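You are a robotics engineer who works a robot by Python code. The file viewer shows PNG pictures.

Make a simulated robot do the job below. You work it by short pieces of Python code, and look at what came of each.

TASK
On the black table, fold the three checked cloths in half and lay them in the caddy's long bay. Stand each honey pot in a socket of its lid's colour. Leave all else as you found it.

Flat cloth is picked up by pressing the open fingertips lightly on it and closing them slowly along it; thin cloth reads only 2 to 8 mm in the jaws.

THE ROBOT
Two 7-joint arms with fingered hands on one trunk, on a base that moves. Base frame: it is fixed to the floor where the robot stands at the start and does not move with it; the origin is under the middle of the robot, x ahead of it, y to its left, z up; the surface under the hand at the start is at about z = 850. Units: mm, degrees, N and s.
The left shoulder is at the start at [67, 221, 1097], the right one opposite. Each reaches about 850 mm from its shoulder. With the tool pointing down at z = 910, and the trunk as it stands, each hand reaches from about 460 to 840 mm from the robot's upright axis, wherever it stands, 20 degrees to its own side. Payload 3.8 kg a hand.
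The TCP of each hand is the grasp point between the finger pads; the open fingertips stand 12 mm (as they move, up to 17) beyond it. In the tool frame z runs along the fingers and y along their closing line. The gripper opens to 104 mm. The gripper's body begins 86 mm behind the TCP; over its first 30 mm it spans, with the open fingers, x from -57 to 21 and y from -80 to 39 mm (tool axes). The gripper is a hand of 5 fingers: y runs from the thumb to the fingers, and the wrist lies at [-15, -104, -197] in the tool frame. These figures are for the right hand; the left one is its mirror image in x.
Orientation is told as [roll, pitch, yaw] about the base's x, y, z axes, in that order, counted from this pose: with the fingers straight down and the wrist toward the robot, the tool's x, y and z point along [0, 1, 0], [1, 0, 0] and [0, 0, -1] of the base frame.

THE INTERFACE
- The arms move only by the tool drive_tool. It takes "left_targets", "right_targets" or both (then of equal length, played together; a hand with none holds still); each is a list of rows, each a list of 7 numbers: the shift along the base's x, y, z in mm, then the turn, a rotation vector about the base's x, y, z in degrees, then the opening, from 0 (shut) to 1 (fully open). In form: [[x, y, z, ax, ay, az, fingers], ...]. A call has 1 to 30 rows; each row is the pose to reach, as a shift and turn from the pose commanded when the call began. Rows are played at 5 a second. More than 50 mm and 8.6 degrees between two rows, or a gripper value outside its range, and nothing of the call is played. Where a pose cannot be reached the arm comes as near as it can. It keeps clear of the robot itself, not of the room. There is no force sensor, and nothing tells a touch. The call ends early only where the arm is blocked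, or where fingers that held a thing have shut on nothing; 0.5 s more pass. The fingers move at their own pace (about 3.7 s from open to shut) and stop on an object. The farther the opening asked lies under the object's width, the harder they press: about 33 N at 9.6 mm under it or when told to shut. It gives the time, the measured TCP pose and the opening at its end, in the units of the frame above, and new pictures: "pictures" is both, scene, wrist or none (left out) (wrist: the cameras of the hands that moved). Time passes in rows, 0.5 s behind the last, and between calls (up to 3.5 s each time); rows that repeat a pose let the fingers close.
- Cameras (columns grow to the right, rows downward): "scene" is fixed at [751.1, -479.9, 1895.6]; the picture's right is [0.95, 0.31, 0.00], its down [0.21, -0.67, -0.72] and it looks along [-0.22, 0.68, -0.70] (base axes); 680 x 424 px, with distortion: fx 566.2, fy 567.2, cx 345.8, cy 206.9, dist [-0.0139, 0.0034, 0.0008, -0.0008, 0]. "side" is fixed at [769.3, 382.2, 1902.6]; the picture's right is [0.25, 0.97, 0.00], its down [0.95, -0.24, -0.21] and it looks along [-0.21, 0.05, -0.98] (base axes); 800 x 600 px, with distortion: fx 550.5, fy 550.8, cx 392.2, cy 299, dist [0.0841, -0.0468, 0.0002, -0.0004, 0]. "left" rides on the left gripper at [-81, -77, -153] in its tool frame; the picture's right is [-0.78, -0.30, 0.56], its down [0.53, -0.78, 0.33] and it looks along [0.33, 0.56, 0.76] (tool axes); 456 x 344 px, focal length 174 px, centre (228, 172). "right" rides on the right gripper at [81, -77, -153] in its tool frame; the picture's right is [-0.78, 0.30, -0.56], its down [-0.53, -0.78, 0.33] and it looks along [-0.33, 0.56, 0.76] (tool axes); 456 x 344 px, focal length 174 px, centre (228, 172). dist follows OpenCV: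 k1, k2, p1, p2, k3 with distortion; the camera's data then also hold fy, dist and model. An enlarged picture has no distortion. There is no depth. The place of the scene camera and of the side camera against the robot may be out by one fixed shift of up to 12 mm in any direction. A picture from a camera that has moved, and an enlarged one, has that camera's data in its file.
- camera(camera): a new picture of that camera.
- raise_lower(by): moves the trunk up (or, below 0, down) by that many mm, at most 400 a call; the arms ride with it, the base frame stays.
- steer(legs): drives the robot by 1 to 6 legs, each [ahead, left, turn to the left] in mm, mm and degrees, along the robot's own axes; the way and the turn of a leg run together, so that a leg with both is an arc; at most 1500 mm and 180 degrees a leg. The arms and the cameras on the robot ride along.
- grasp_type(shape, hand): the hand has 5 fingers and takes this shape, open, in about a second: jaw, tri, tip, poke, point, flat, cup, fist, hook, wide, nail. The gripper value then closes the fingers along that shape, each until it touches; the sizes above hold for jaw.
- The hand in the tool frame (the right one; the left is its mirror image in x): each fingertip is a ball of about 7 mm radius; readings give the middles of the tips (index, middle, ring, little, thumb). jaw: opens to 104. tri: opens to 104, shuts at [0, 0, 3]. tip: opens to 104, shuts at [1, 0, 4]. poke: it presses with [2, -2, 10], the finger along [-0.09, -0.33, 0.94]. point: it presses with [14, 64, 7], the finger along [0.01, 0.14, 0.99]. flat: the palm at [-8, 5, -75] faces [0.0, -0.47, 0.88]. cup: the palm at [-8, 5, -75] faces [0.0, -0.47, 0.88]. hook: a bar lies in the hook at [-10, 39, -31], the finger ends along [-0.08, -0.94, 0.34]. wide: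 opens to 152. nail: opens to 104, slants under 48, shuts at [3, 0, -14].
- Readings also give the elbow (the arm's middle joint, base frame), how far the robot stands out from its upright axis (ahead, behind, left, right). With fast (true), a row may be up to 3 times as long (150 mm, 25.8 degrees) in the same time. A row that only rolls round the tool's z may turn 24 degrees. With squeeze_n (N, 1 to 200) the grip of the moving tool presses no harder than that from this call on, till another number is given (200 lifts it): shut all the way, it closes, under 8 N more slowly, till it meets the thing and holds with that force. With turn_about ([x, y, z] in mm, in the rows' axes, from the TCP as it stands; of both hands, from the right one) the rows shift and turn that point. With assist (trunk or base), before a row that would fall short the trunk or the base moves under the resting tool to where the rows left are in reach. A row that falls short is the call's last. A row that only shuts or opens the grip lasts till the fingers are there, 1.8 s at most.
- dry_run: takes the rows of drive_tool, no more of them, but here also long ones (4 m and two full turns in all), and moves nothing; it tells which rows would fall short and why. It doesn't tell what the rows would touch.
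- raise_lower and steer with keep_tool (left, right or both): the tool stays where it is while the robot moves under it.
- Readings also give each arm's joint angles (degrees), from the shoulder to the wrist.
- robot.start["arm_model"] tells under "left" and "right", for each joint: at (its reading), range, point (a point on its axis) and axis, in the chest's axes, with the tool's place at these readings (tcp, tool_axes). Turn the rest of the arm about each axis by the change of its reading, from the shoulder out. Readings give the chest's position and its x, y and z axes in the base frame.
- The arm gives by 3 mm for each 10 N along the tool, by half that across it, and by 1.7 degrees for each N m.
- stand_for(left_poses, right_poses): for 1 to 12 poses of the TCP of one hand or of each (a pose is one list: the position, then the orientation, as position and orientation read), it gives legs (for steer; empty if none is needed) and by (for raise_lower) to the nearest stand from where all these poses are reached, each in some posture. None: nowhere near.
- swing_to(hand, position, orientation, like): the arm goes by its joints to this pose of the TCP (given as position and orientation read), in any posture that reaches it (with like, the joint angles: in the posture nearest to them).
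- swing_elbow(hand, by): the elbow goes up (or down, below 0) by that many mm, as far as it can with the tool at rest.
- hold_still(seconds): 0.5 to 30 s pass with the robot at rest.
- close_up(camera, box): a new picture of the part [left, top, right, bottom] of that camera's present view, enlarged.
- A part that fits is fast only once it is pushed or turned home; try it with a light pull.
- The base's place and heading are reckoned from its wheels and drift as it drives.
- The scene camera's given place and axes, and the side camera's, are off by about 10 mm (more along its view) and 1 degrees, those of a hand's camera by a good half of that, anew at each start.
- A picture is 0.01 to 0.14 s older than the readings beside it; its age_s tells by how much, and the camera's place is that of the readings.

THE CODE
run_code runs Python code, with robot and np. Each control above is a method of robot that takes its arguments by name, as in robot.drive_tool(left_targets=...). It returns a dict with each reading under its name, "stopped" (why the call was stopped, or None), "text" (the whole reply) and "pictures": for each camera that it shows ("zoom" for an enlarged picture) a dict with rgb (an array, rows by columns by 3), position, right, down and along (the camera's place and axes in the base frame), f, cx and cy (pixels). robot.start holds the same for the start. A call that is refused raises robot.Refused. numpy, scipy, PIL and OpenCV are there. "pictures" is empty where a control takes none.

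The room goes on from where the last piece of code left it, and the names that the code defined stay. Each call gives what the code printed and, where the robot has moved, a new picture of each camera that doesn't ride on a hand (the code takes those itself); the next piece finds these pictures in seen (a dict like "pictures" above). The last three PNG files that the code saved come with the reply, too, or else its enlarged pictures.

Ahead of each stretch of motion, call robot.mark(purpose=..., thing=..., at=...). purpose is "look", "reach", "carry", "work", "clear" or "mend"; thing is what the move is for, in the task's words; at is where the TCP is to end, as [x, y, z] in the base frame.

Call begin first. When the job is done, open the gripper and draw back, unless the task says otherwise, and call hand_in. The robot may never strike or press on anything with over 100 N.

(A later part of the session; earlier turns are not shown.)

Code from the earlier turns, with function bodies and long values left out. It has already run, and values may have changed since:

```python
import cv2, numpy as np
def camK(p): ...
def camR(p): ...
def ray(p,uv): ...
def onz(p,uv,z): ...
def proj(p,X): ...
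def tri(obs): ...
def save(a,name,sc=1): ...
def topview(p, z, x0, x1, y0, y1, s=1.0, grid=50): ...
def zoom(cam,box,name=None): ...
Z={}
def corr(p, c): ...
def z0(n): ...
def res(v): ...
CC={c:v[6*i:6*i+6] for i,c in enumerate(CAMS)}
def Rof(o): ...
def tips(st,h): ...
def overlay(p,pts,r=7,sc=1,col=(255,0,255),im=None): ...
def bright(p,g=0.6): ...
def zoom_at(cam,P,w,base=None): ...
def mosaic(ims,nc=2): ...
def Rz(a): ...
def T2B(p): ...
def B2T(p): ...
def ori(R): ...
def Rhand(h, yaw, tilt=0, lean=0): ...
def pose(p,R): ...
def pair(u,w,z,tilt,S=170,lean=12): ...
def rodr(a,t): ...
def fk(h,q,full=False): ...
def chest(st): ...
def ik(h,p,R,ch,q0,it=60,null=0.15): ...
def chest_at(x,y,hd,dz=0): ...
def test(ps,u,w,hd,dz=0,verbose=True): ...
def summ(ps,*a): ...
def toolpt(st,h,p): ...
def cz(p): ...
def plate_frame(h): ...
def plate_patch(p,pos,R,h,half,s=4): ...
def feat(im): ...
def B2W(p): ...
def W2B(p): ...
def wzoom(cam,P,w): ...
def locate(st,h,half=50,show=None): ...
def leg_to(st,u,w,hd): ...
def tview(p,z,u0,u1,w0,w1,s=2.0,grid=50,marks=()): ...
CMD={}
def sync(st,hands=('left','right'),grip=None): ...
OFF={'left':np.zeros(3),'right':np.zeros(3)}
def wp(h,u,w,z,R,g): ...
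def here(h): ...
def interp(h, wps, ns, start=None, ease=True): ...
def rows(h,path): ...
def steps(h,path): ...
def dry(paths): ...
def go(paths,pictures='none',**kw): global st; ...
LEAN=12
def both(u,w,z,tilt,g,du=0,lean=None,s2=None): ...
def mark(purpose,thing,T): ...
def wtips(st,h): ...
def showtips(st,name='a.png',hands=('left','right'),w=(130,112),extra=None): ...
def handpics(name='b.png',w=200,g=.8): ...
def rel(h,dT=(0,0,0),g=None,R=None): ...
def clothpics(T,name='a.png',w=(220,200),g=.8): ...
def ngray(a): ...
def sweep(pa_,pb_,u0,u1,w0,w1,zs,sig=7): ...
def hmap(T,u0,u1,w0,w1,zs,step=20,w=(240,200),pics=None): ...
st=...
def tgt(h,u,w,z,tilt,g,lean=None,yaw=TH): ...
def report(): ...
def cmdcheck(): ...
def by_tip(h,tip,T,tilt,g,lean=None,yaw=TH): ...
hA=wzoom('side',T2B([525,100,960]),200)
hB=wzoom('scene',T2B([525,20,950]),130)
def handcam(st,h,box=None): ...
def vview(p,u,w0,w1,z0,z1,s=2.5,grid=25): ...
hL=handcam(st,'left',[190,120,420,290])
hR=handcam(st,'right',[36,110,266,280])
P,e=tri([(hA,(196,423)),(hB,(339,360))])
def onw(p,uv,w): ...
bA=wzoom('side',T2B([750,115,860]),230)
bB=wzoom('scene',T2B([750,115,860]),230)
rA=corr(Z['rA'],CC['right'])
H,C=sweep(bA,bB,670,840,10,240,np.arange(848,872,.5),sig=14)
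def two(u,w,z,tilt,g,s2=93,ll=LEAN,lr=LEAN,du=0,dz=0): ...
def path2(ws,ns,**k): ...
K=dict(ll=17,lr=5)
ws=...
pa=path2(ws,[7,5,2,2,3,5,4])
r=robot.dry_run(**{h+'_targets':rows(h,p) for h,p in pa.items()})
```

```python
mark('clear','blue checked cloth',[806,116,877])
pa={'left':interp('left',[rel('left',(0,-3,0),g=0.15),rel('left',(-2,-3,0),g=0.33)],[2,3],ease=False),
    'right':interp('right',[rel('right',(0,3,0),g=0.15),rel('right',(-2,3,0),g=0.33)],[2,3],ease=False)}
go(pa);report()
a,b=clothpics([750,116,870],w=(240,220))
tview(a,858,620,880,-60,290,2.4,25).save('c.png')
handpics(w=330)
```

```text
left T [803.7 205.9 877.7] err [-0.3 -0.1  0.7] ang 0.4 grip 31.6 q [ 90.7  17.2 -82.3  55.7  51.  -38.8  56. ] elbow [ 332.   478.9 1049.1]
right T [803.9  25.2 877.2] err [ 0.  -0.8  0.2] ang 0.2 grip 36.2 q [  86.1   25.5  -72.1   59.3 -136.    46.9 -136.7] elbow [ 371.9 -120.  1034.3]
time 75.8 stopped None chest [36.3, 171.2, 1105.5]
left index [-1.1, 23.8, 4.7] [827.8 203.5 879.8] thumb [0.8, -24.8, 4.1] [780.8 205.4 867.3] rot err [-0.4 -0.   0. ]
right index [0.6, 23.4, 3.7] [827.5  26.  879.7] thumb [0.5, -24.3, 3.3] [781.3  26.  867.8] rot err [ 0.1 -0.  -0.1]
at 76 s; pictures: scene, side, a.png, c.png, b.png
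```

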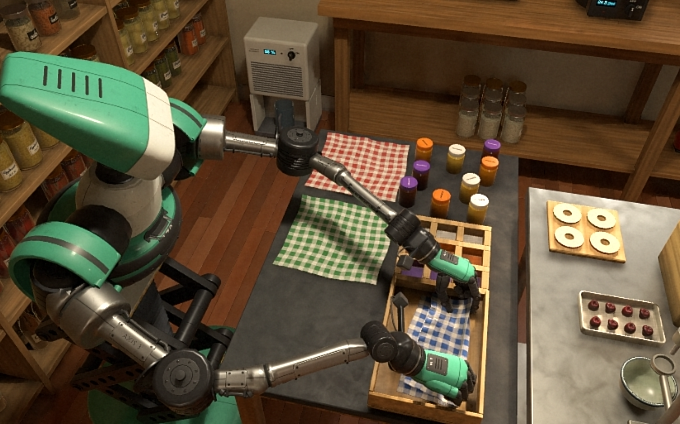

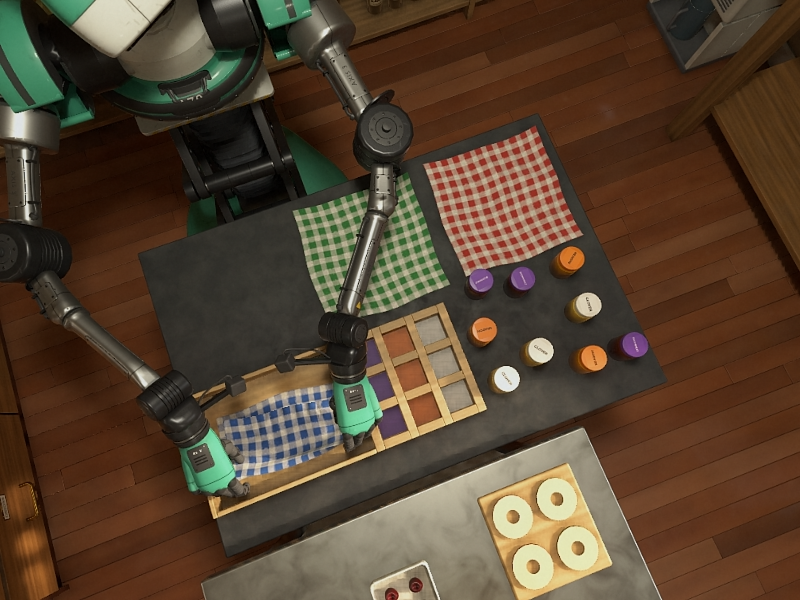

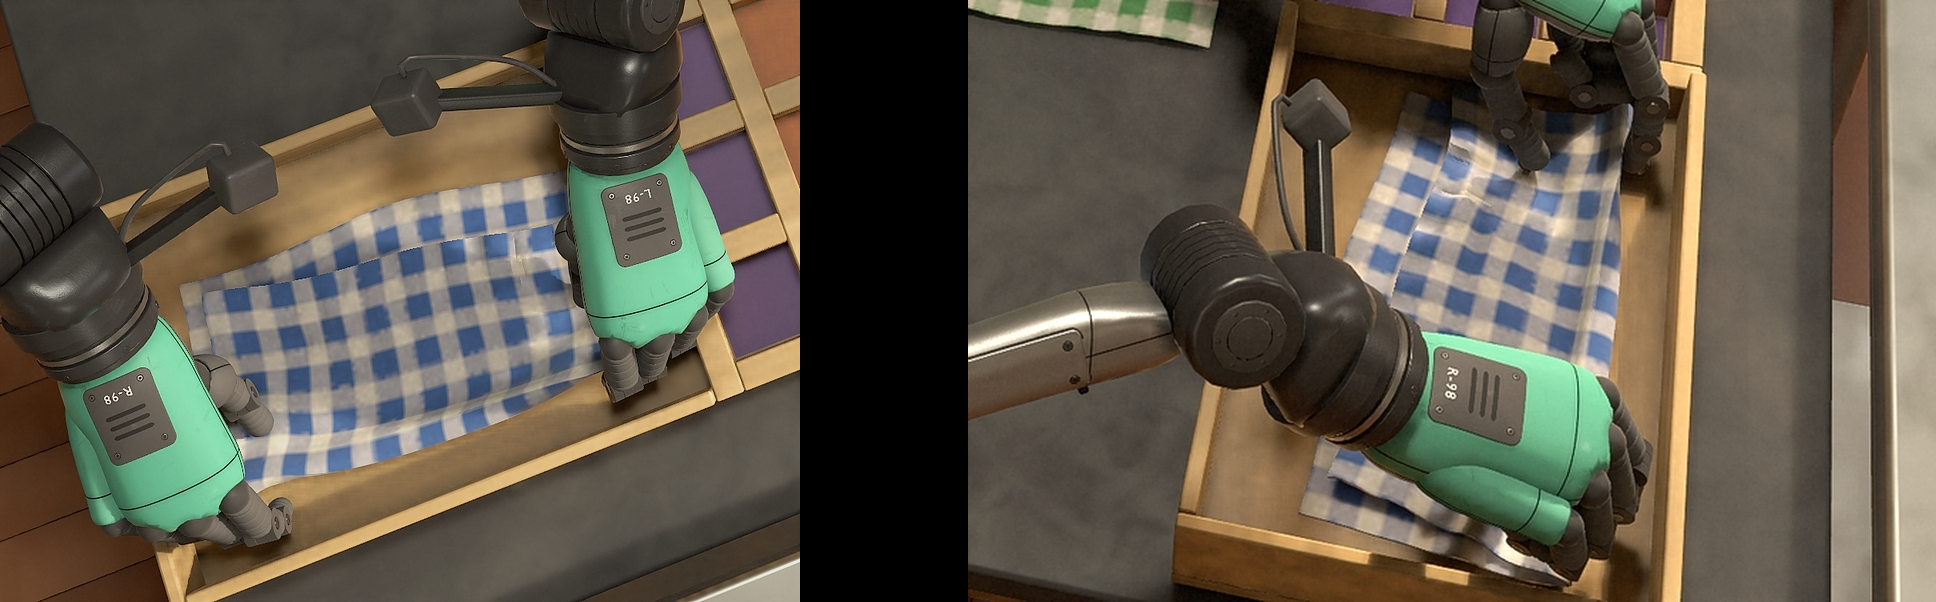

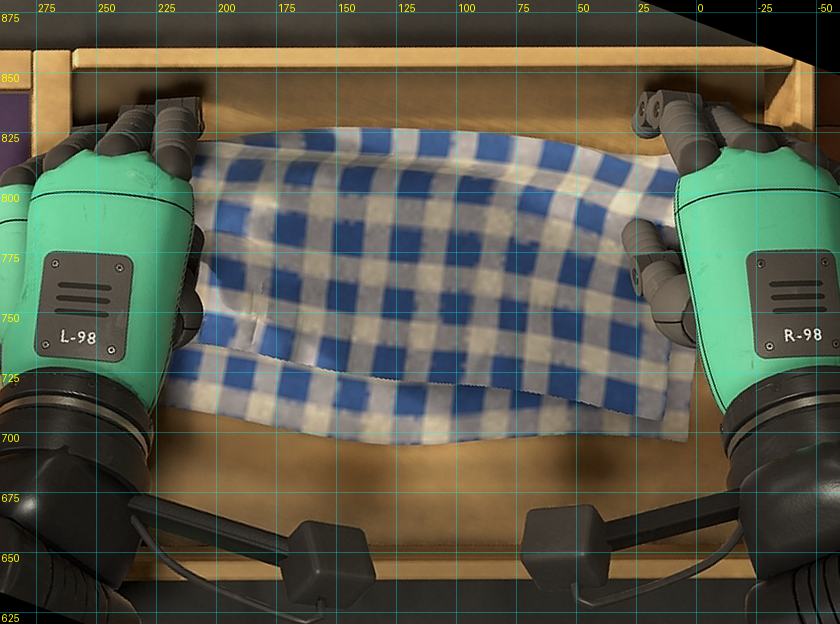

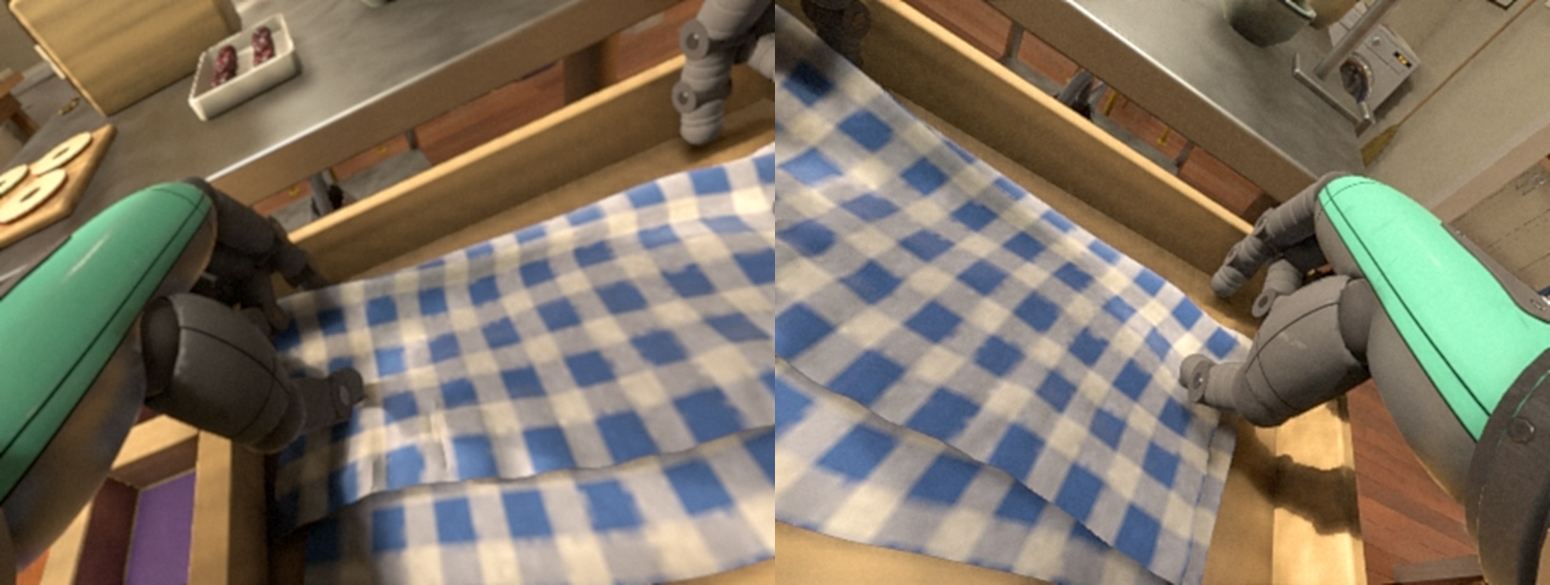

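```python
mark('work','blue checked cloth',[782,206,874])
go({'left':interp('left',[rel('left',(-1,0,-2.5)),rel('left',(-22,0,-2.5))],[1,5])});report()
a,b=clothpics([750,116,870],w=(240,220))
tview(a,858,620,880,-60,290,2.4,25).save('c.png')
handpics(w=330)
```

```text
left T [780.8 205.  876.1] err [-1.1 -1.1  1.6] ang 0.4 grip 33.8 q [ 90.6  21.7 -84.1  65.1  46.8 -40.9  63.1] elbow [ 323.9  501.  1048.9]
time 77.5 stopped None chest [35.9, 171.2, 1106.3]
left index [-1.1, 23.8, 4.7] [804.9 202.6 878.2] thumb [-1.3, -24.6, 3.4] [757.8 202.7 867. ] rot err [-0.4 -0.   0. ]
right index [0.6, 23.4, 3.7] [827.1  26.2 880.1] thumb [-0.4, -25.7, 2.3] [779.3  25.2 868.7] rot err [-0.   0.  -0.2]
at 77 s; pictures: scene, side, a.png, c.png, b.png
```

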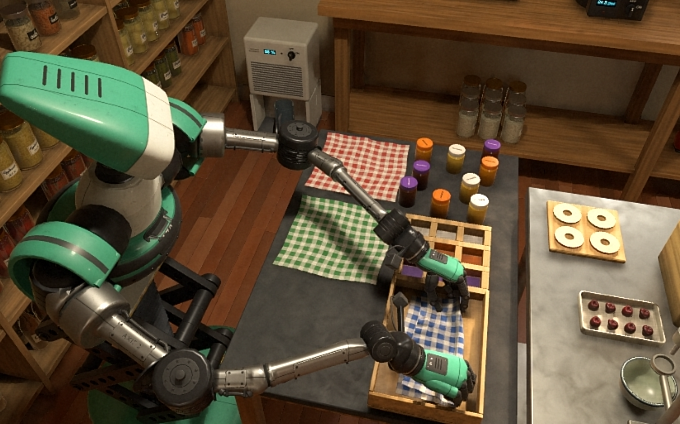

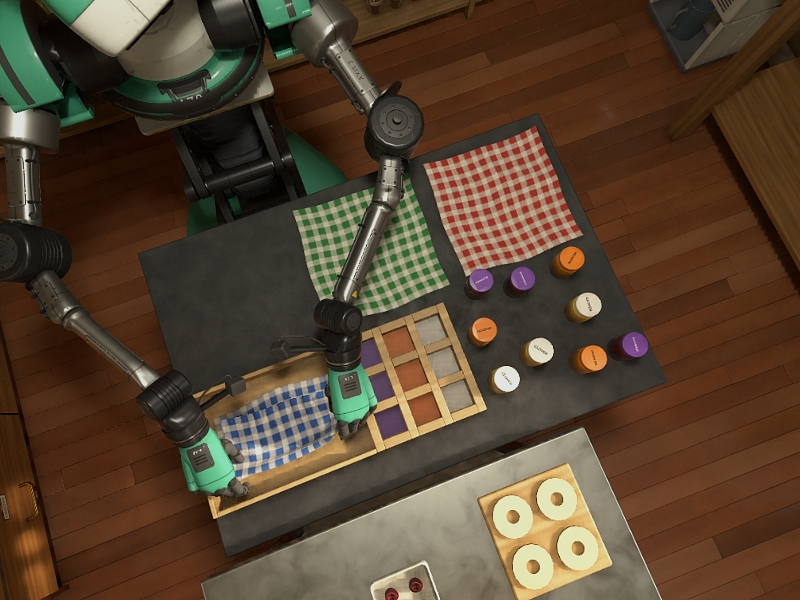

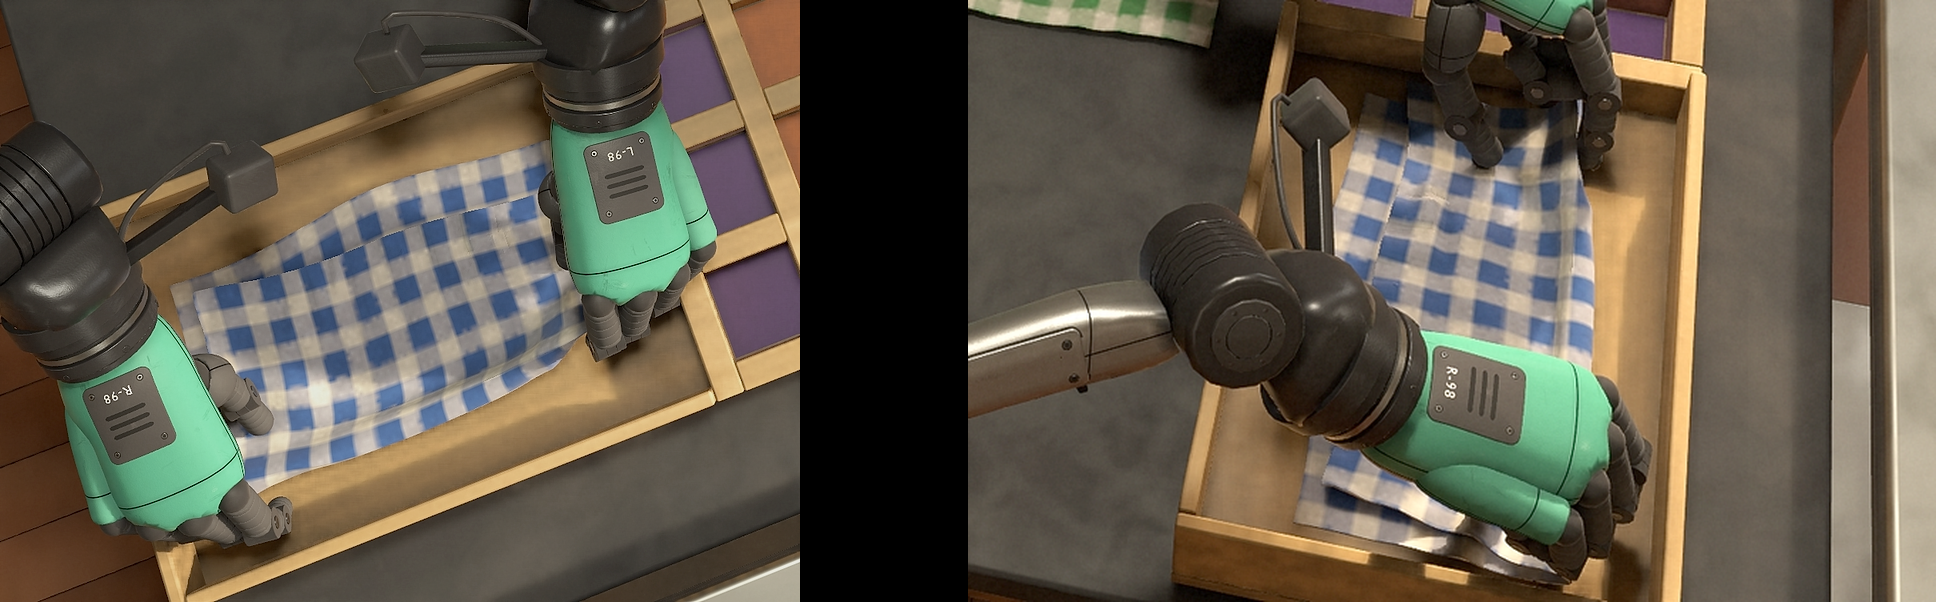

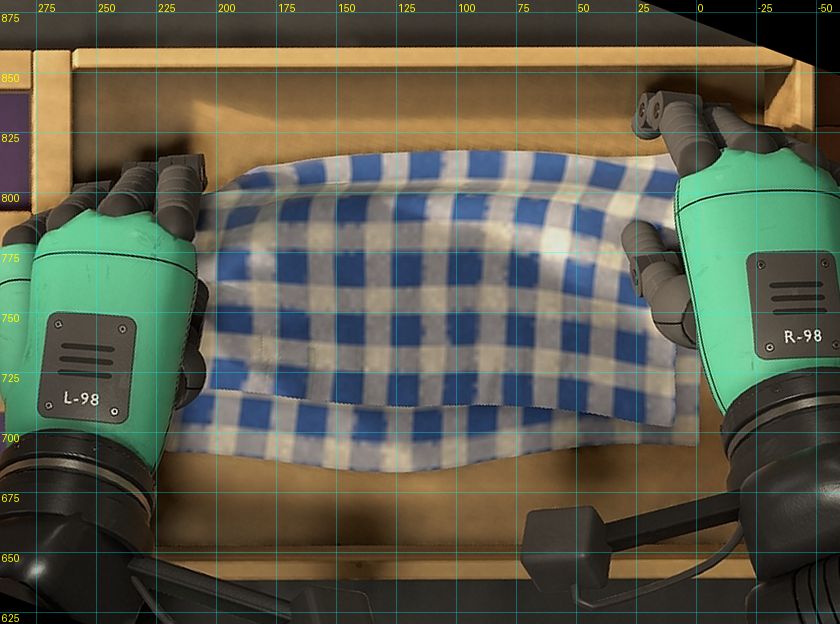

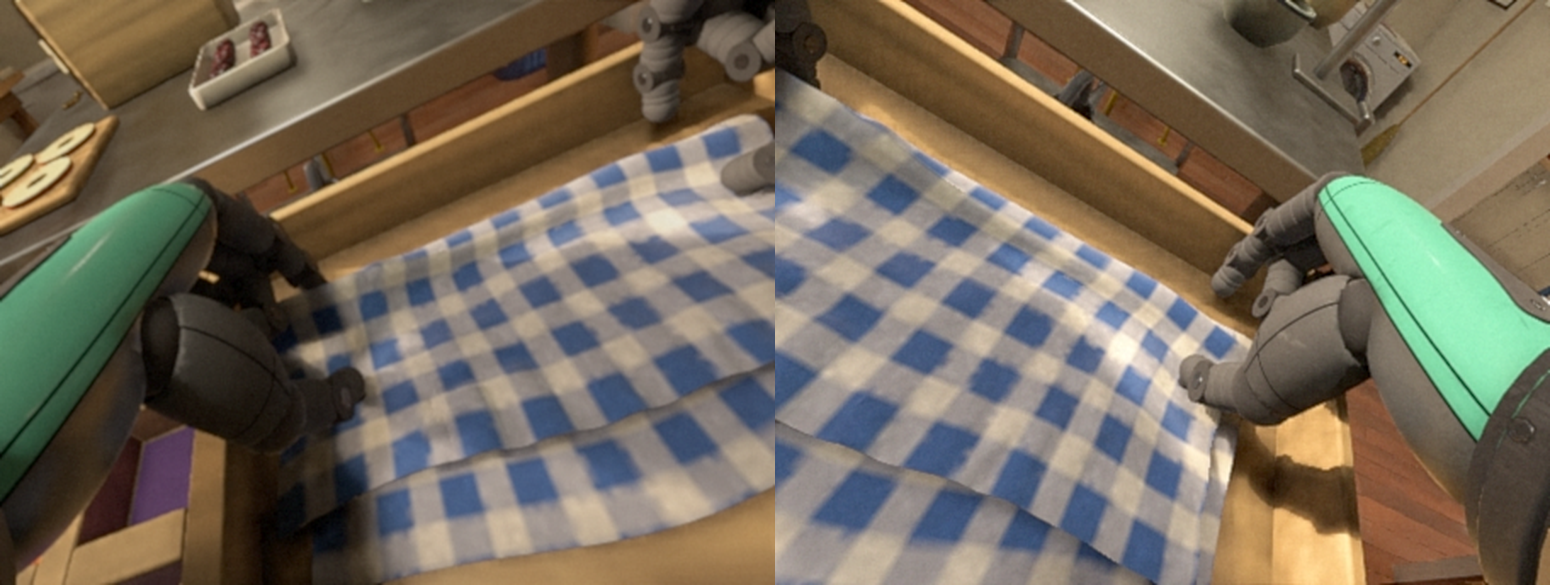

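```python
mark('reach','green checked cloth',[477,384.5,875])
pa={}
for h,u,w in(('left',478,474.5),('right',475,294.5)):
    c=here(h);ln=17 if h=='left' else 5;sg=1 if h=='left' else -1
    pa[h]=interp(h,[tgt(h,c[0]-12,c[1],c[2]+40,13,.36,ln),tgt(h,690,170+sg*93,955,8,.55,(ln+12)/2),tgt(h,u+25,w-20,925,1,.8),tgt(h,u,w,874,0.3,.8)],[3,4,8,4]);print(steps(h,pa[h]))
r=robot.dry_run(**{h+'_targets':rows(h,p) for h,p in pa.items()});print(r['text'][:200])
if r['text'].startswith('every row'):
    go(pa);report()
    sh=[]
    for h in('left','right'): print(h,locate(st,h,show=sh))
    mosaic(sh,4).save('b.png')
    showtips(st)
    a=wzoom('side',T2B([750,116,860]),230);tview(a,858,620,880,-60,290,2.4,25).save('c.png')
```

```text
(np.float64(41.1), np.float64(1.6))
(np.float64(42.0), np.float64(1.8))
every row is in reach
left fingertips at the last pose, as now bent (base frame): [[452.0, 505.0, 874.0], [422.0, 523.0, 922.0], [417.0, 540.0, 926.0], [415.0, 552.0, 930.0], [403.0, 501.0, 875.0]]
ri
left T [477.4 474.  874.4] err [-0.6 -0.6  0.4] ang 0.5 grip 86.8 q [ 87.3  97.7 -83.1 132.4  69.8 -47.3  47. ] elbow [  19.   685.9 1104.9]
right T [474.8 294.  874.2] err [-0.2 -0.5  0.2] ang 0.3 grip 82.4 q [  84.    12.7  -81.8  110.1 -142.9   91.2  -84.8] elbow [ 376.9  -55.  1015.9]
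time 81.9 stopped None chest [36.1, 171.4, 1106.5]
left index [0.2, 48.4, 3.8] [525.8 473.6 871.1] thumb [0.3, -49.7, 3.4] [427.7 473.3 870.6] rot err [-0.4 -0.2  0.2]
right index [0.2, 48.8, 3.9] [523.6 294.9 870.9] thumb [-0.1, -50.4, 3.8] [424.4 294.9 870. ] rot err [-0.1 -0.2 -0.2]
left (array([-5.1, 11.4, -5.6]), [0.4, 0.4], [0.94, 0.38])
right (array([-1.2,  0.9, -2.9]), [0.3, 0.3], [0.97, 0.93])
at 82 s; pictures: scene, side, b.png, a.png, c.png
```

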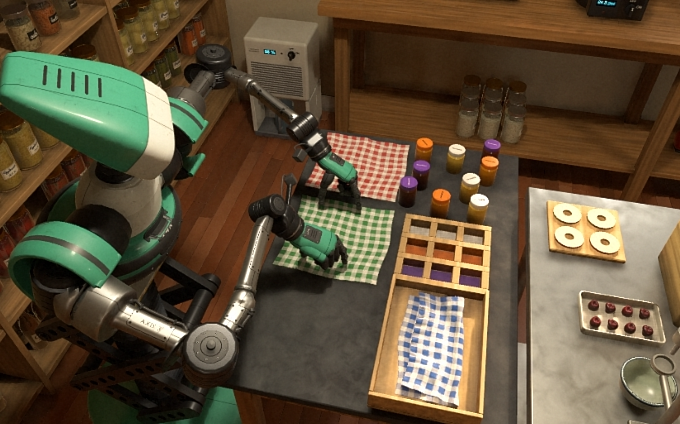

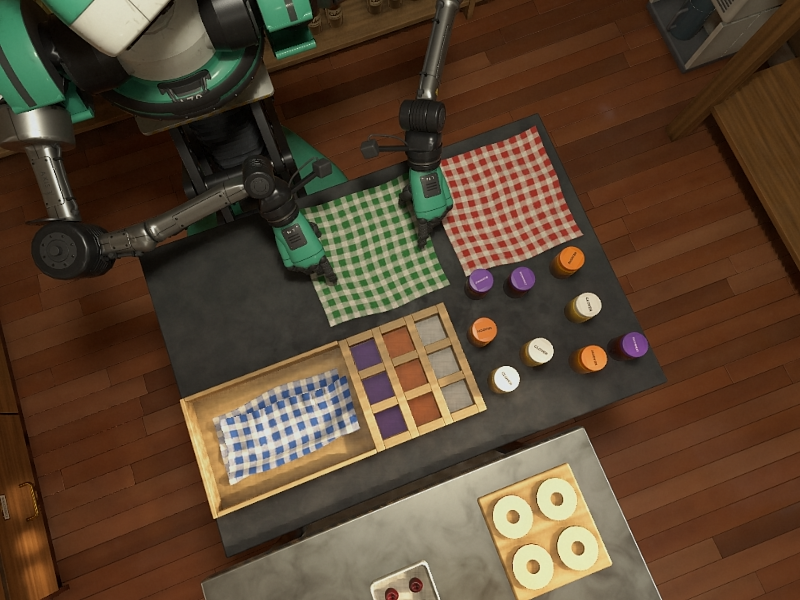

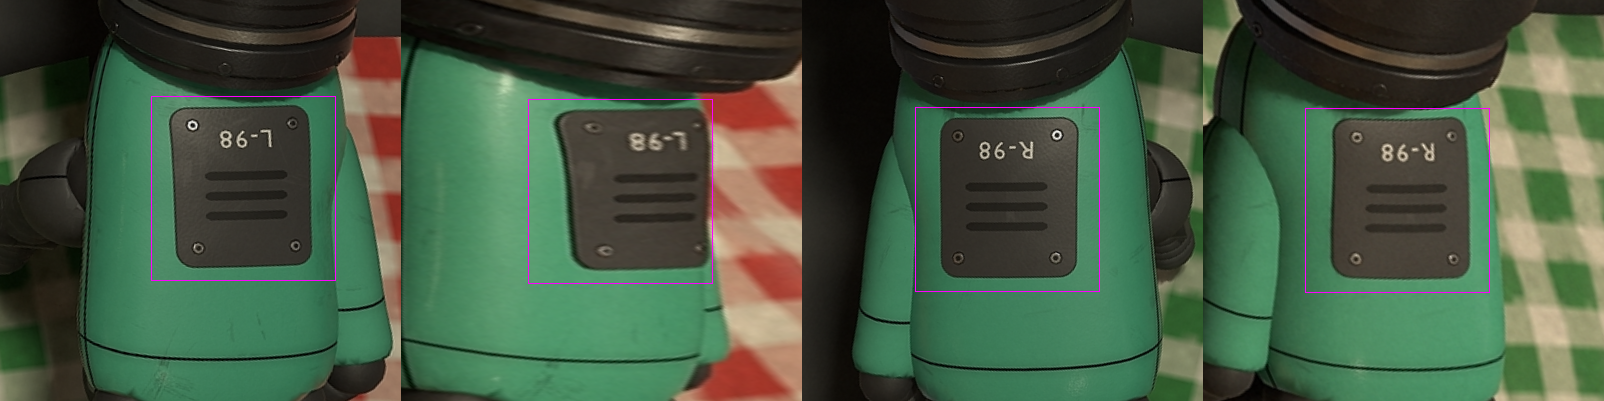

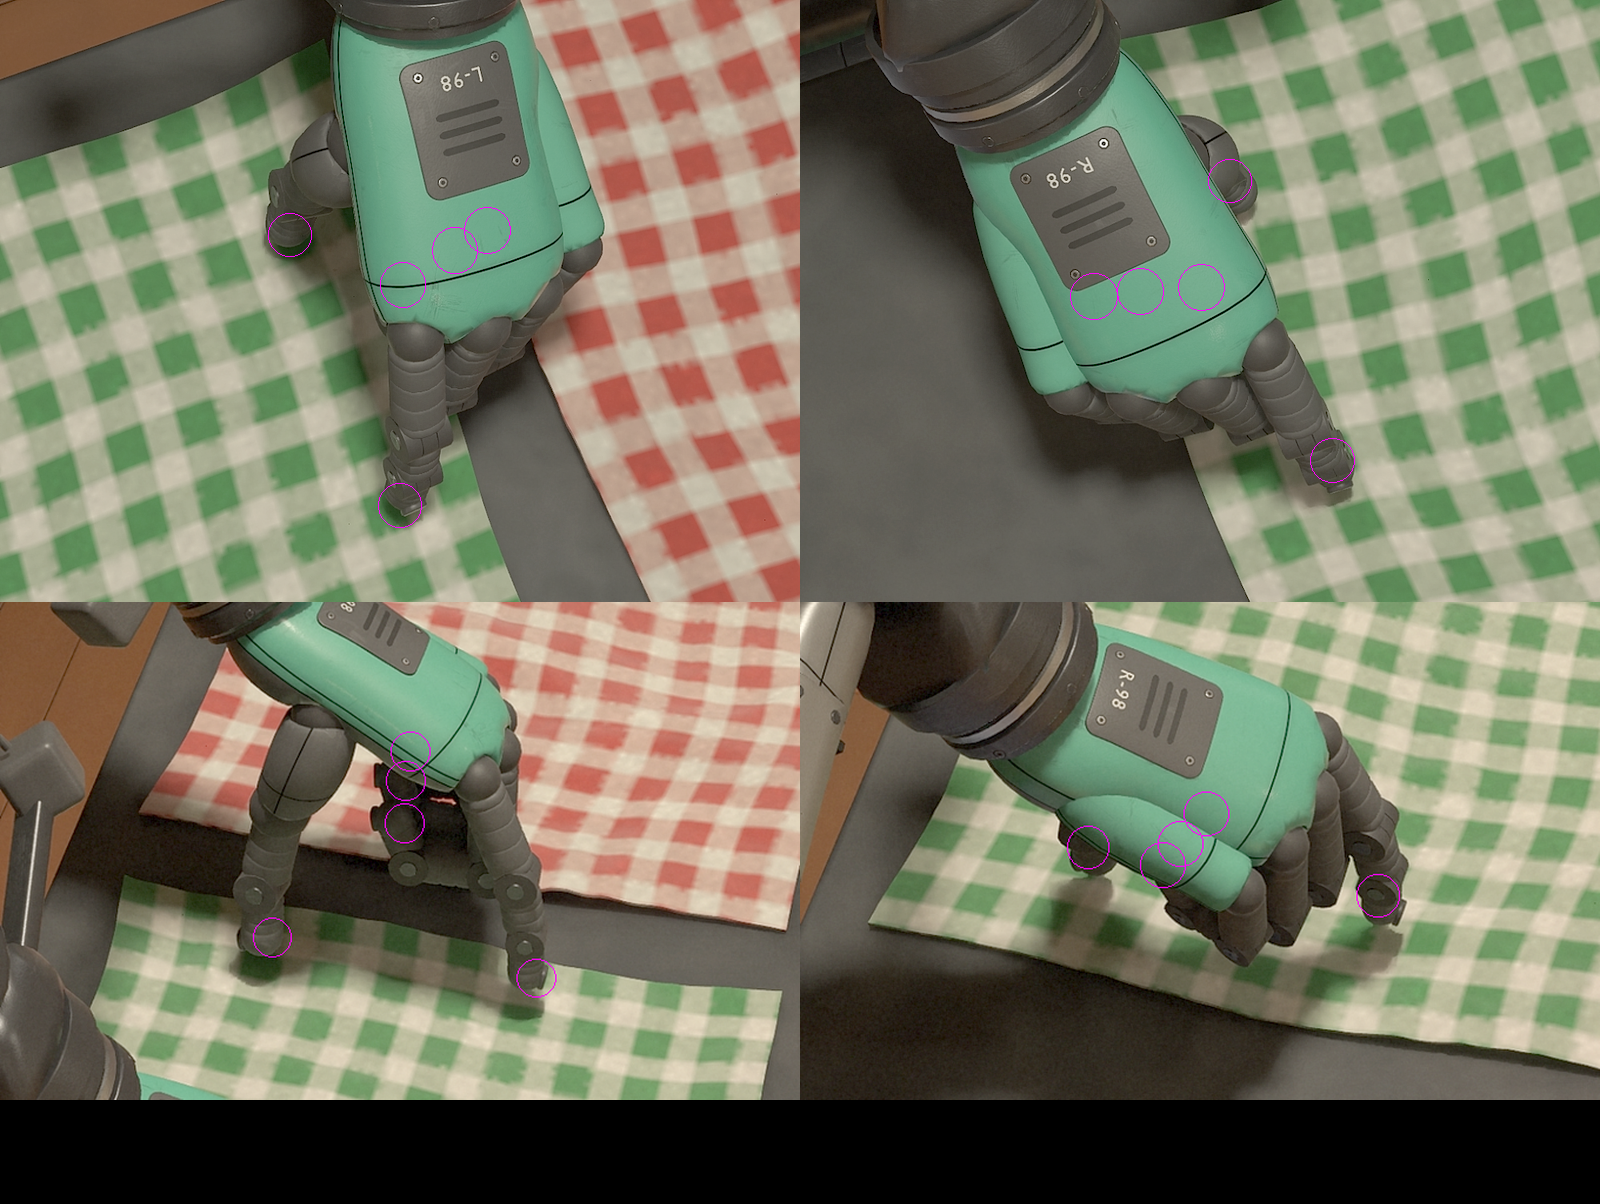

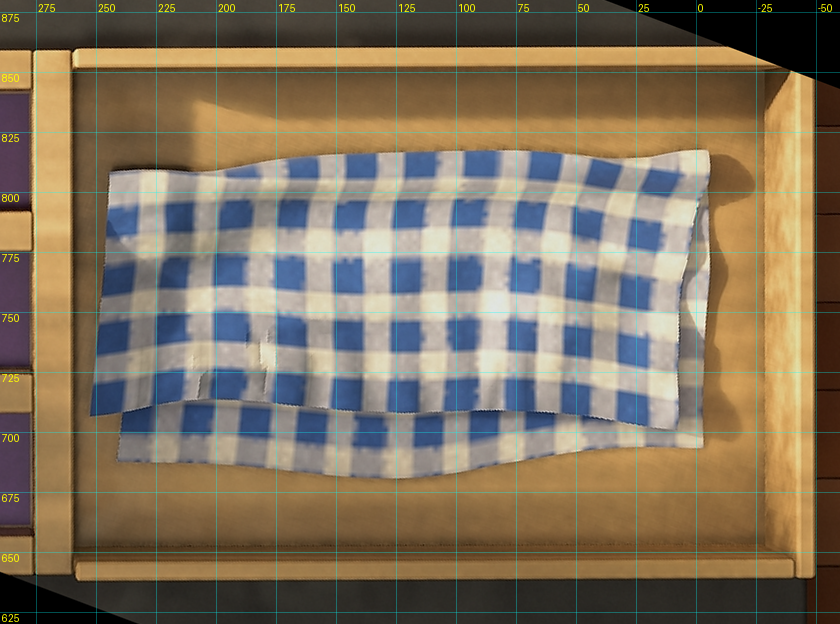

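```python
OFF['left'][0]-=3.5;OFF['right'][0]+=1
go({'left':interp('left',[tgt('left',478,474.5,860.8,0.3,.8)],[4]),'right':interp('right',[tgt('right',475,294.5,859.8,0.3,.8)],[4])});report()
bef=wzoom('side',T2B([486,384.5,852]),240)
```

```text
left T [477.  474.  860.7] err [-1.  -0.6 -0.1] ang 0.6 grip 87.2 q [ 85.8  96.6 -84.2 131.3  67.5 -45.4  48. ] elbow [  24.   686.9 1103.1]
right T [474.7 293.9 861.3] err [-0.3 -0.6  1.5] ang 0.2 grip 82.4 q [  83.1   12.9  -83.2  109.9 -144.2   90.   -84.2] elbow [ 374.9  -56.  1011.1]
time 83.3 stopped None chest [35.9, 171.3, 1106.6]
left index [-0.5, 49.1, 5.7] [526.1 472.5 855.7] thumb [0.3, -48.7, 3.9] [428.3 473.2 856.4] rot err [-0.5 -0.2  0.2]
right index [0.2, 48.8, 3.9] [523.5 294.9 857.9] thumb [-0.1, -50.4, 3.8] [424.3 294.7 857.2] rot err [-0.1 -0.1 -0.1]
at 83 s; pictures: scene, side, 193_zoom.png
```

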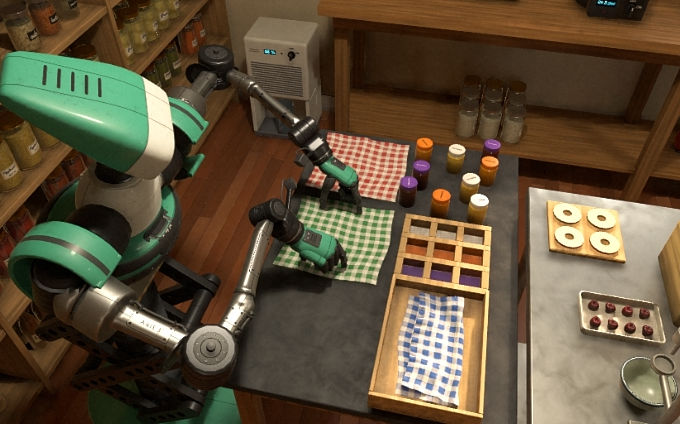

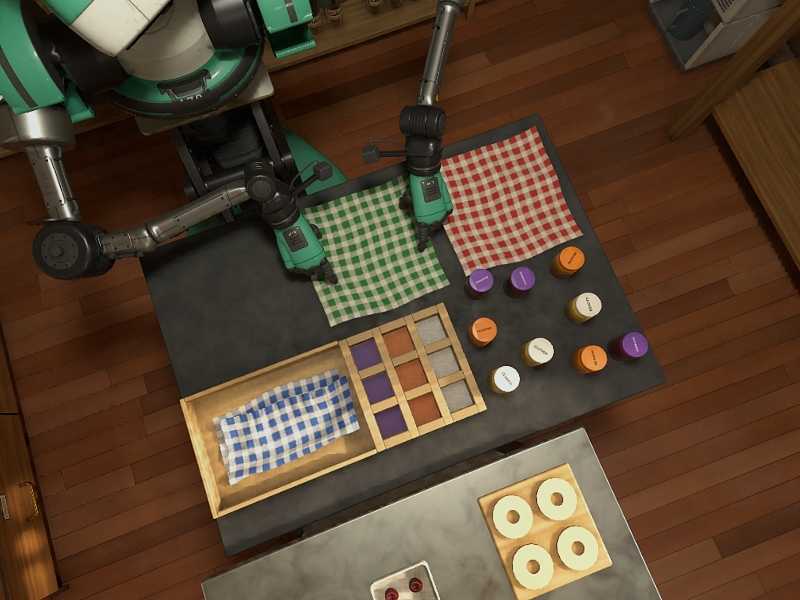

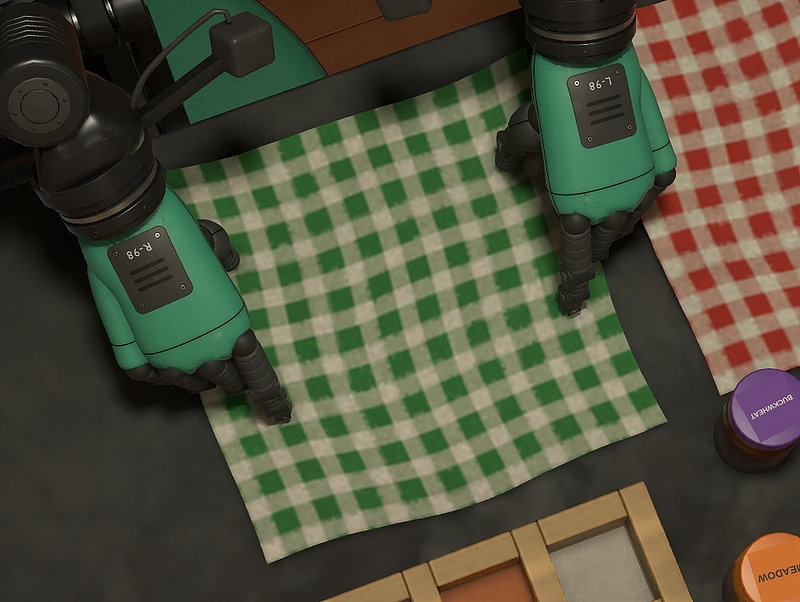

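```python
go({'left':[rel('left',(0,0,-2.2))]});report()
```

```text
left T [477.4 474.1 859.6] err [-0.6 -0.5  1. ] ang 0.5 grip 83.8 q [ 85.7  96.5 -84.3 131.2  67.2 -45.3  48.1] elbow [  25.   686.9 1103. ]
time 84.3 stopped stopped in row 1 (left hand): the held thing left the tool; the commanded pose is now the measured one chest [35.7, 171.2, 1106.5]
time: 84.3
left_position: [431.2, 504.9, 862.6]
left_orientation: [-12.4, -0.5, 5.7]
left_grip_width: 83.8
left_shape: tip
left_fingertips: [[-0.1, 48.6, 4.0], [8.3, -4.2, -47.5], [25.2, -6.8, -56.2], [34.9, -8.4, -62.4], [1.1, -58.5, 1.3]]
left_joint angles: [85.7, 96.5, -84.3, 131.2, 67.2, -45.3, 48.1]
left_elbow: [25.0, 686.9, 1103.0]
right_position: [446.1, 334.2, 861.1]
right_orientation: [11.9, -0.3, 5.4]
right_grip_width: 80.8
right_shape: tip
right_fingertips: [[0.2, 48.8, 3.9], [-8.5, -3.0, -47.3], [-24.9, -6.7, -55.0], [-37.1, -8.6, -61.9], [-0.1, -50.4, 3.8]]
right_joint angles: [83.1, 13.0, -83.1, 109.9, -144.1, 89.9, -84.3]
right_elbow: [374.9, -56.0, 1011.1]
left joints allow a turn about the tool's z of: [200.0, -130.0]
trunk travel left (down, up): [-182.0, 275.0]
robot x, y, heading: [7.7, 165.8, 5.6]
stands out: [510.0, 340.0, 580.0, 330.0]
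chest position: [35.7, 171.2, 1106.5]
chest axes: [[0.9763, 0.0907, -0.1964], [-0.0925, 0.9957, 0.0], [0.1956, 0.0181, 0.9805]]
stopped in row 1 (left hand): the held thing left the tool; the commanded pose is now the measured one
left index [-0.1, 48.6, 4.0] [526.  473.3 856.1] thumb [1.1, -58.5, 1.3] [418.9 474.6 857.6] rot err [-0.4 -0.2  0.2]
right index [0.2, 48.8, 3.9] [523.3 294.5 857.6] thumb [-0.1, -50.4, 3.8] [424.1 294.3 857.1] rot err [-0.1  0.  -0.1]
at 84 s; pictures: scene, side
```

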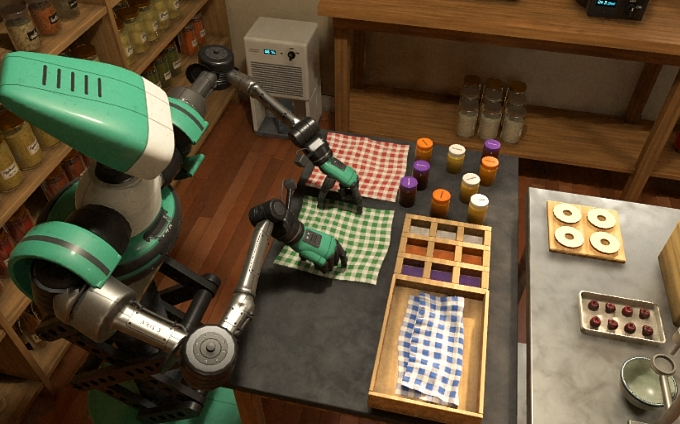

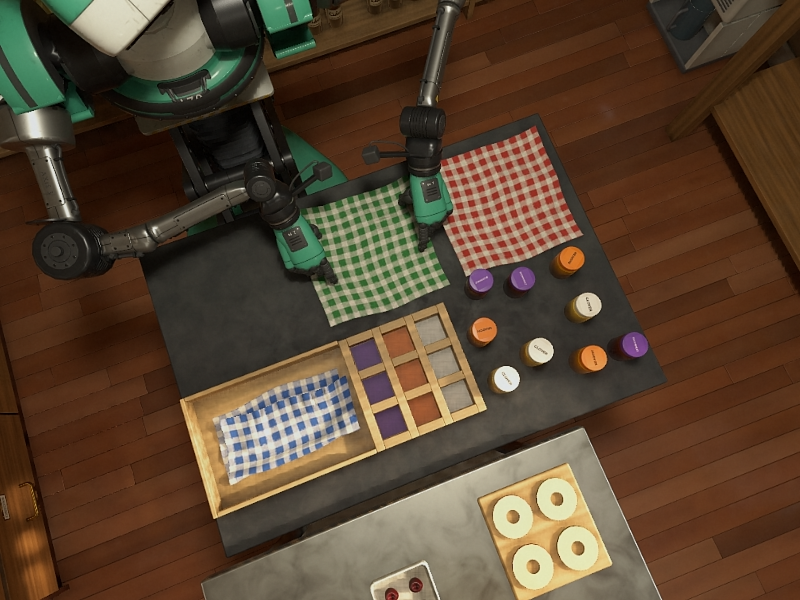

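```python
cmdcheck()
def resync():
    # take over the commanded pose after a stopped call
    r=robot.dry_run(left_targets=[[0,0,0,0,0,0,CMD['left'][2]]],right_targets=[[0,0,0,0,0,0,CMD['right'][2]]])
    for h in('left','right'):
        a=np.array(r[h+' fingertips at the last pose, as now bent (base frame)'])
        R=Rof(st[h+'_orientation'])
        CMD[h]=((a-np.array(st[h+'_fingertips'])@R.T).mean(0),R,CMD[h][2]);print(h,'commanded',here(h))
resync()
mark('work','green checked cloth',[476,384.5,859])
go({'left':[rel('left',(0,0,858.3-here('left')[2]),g=.4)],'right':[rel('right',(0,0,859.8-here('right')[2]),g=.4)]});report()
aft=wzoom('side',T2B([486,384.5,852]),240)
mosaic([tview(p,852,330,660,235,535,2.4,25) for p in(bef,aft)]).save('c.png')
clothpics([476,384.5,870])
handpics(w=260)
```

```text
left cmd - measured [ 0.1  0.3 -0.2] cmd - mine [-0.6  0.   0.7]
right cmd - measured [ 0.7 -0.1  0.2] cmd - mine [ 0.3 -1.   1.5]
left commanded [477.5 474.4 859.4]
right commanded [475.2 293.4 861.3]
left T [475.9 473.9 860.5] err [-1.6 -0.6  2.2] ang 0.2 grip 60.8 q [ 85.7  96.5 -84.2 131.2  67.5 -45.4  48. ] elbow [  24.1  686.9 1103. ]
right T [473.8 293.7 861.9] err [-1.4  0.2  2.1] ang 0.1 grip 59.6 q [  83.1   13.   -83.1  110.  -144.1   89.8  -84.2] elbow [ 374.9  -56.  1011.1]
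time 85.0 stopped None chest [34.8, 170.6, 1106.5]
left index [0.0, 33.2, 4.5] [509.1 473.1 856.3] thumb [0.3, -42.1, 3.3] [433.8 473.2 856.9] rot err [-0.1  0.1  0.1]
right index [0.2, 34.5, 3.8] [508.4 294.7 858.5] thumb [1.2, -40.5, 2.6] [433.4 295.5 859.3] rot err [ 0.1 -0.1  0. ]
at 87 s; pictures: scene, side, c.png, a.png, b.png
```

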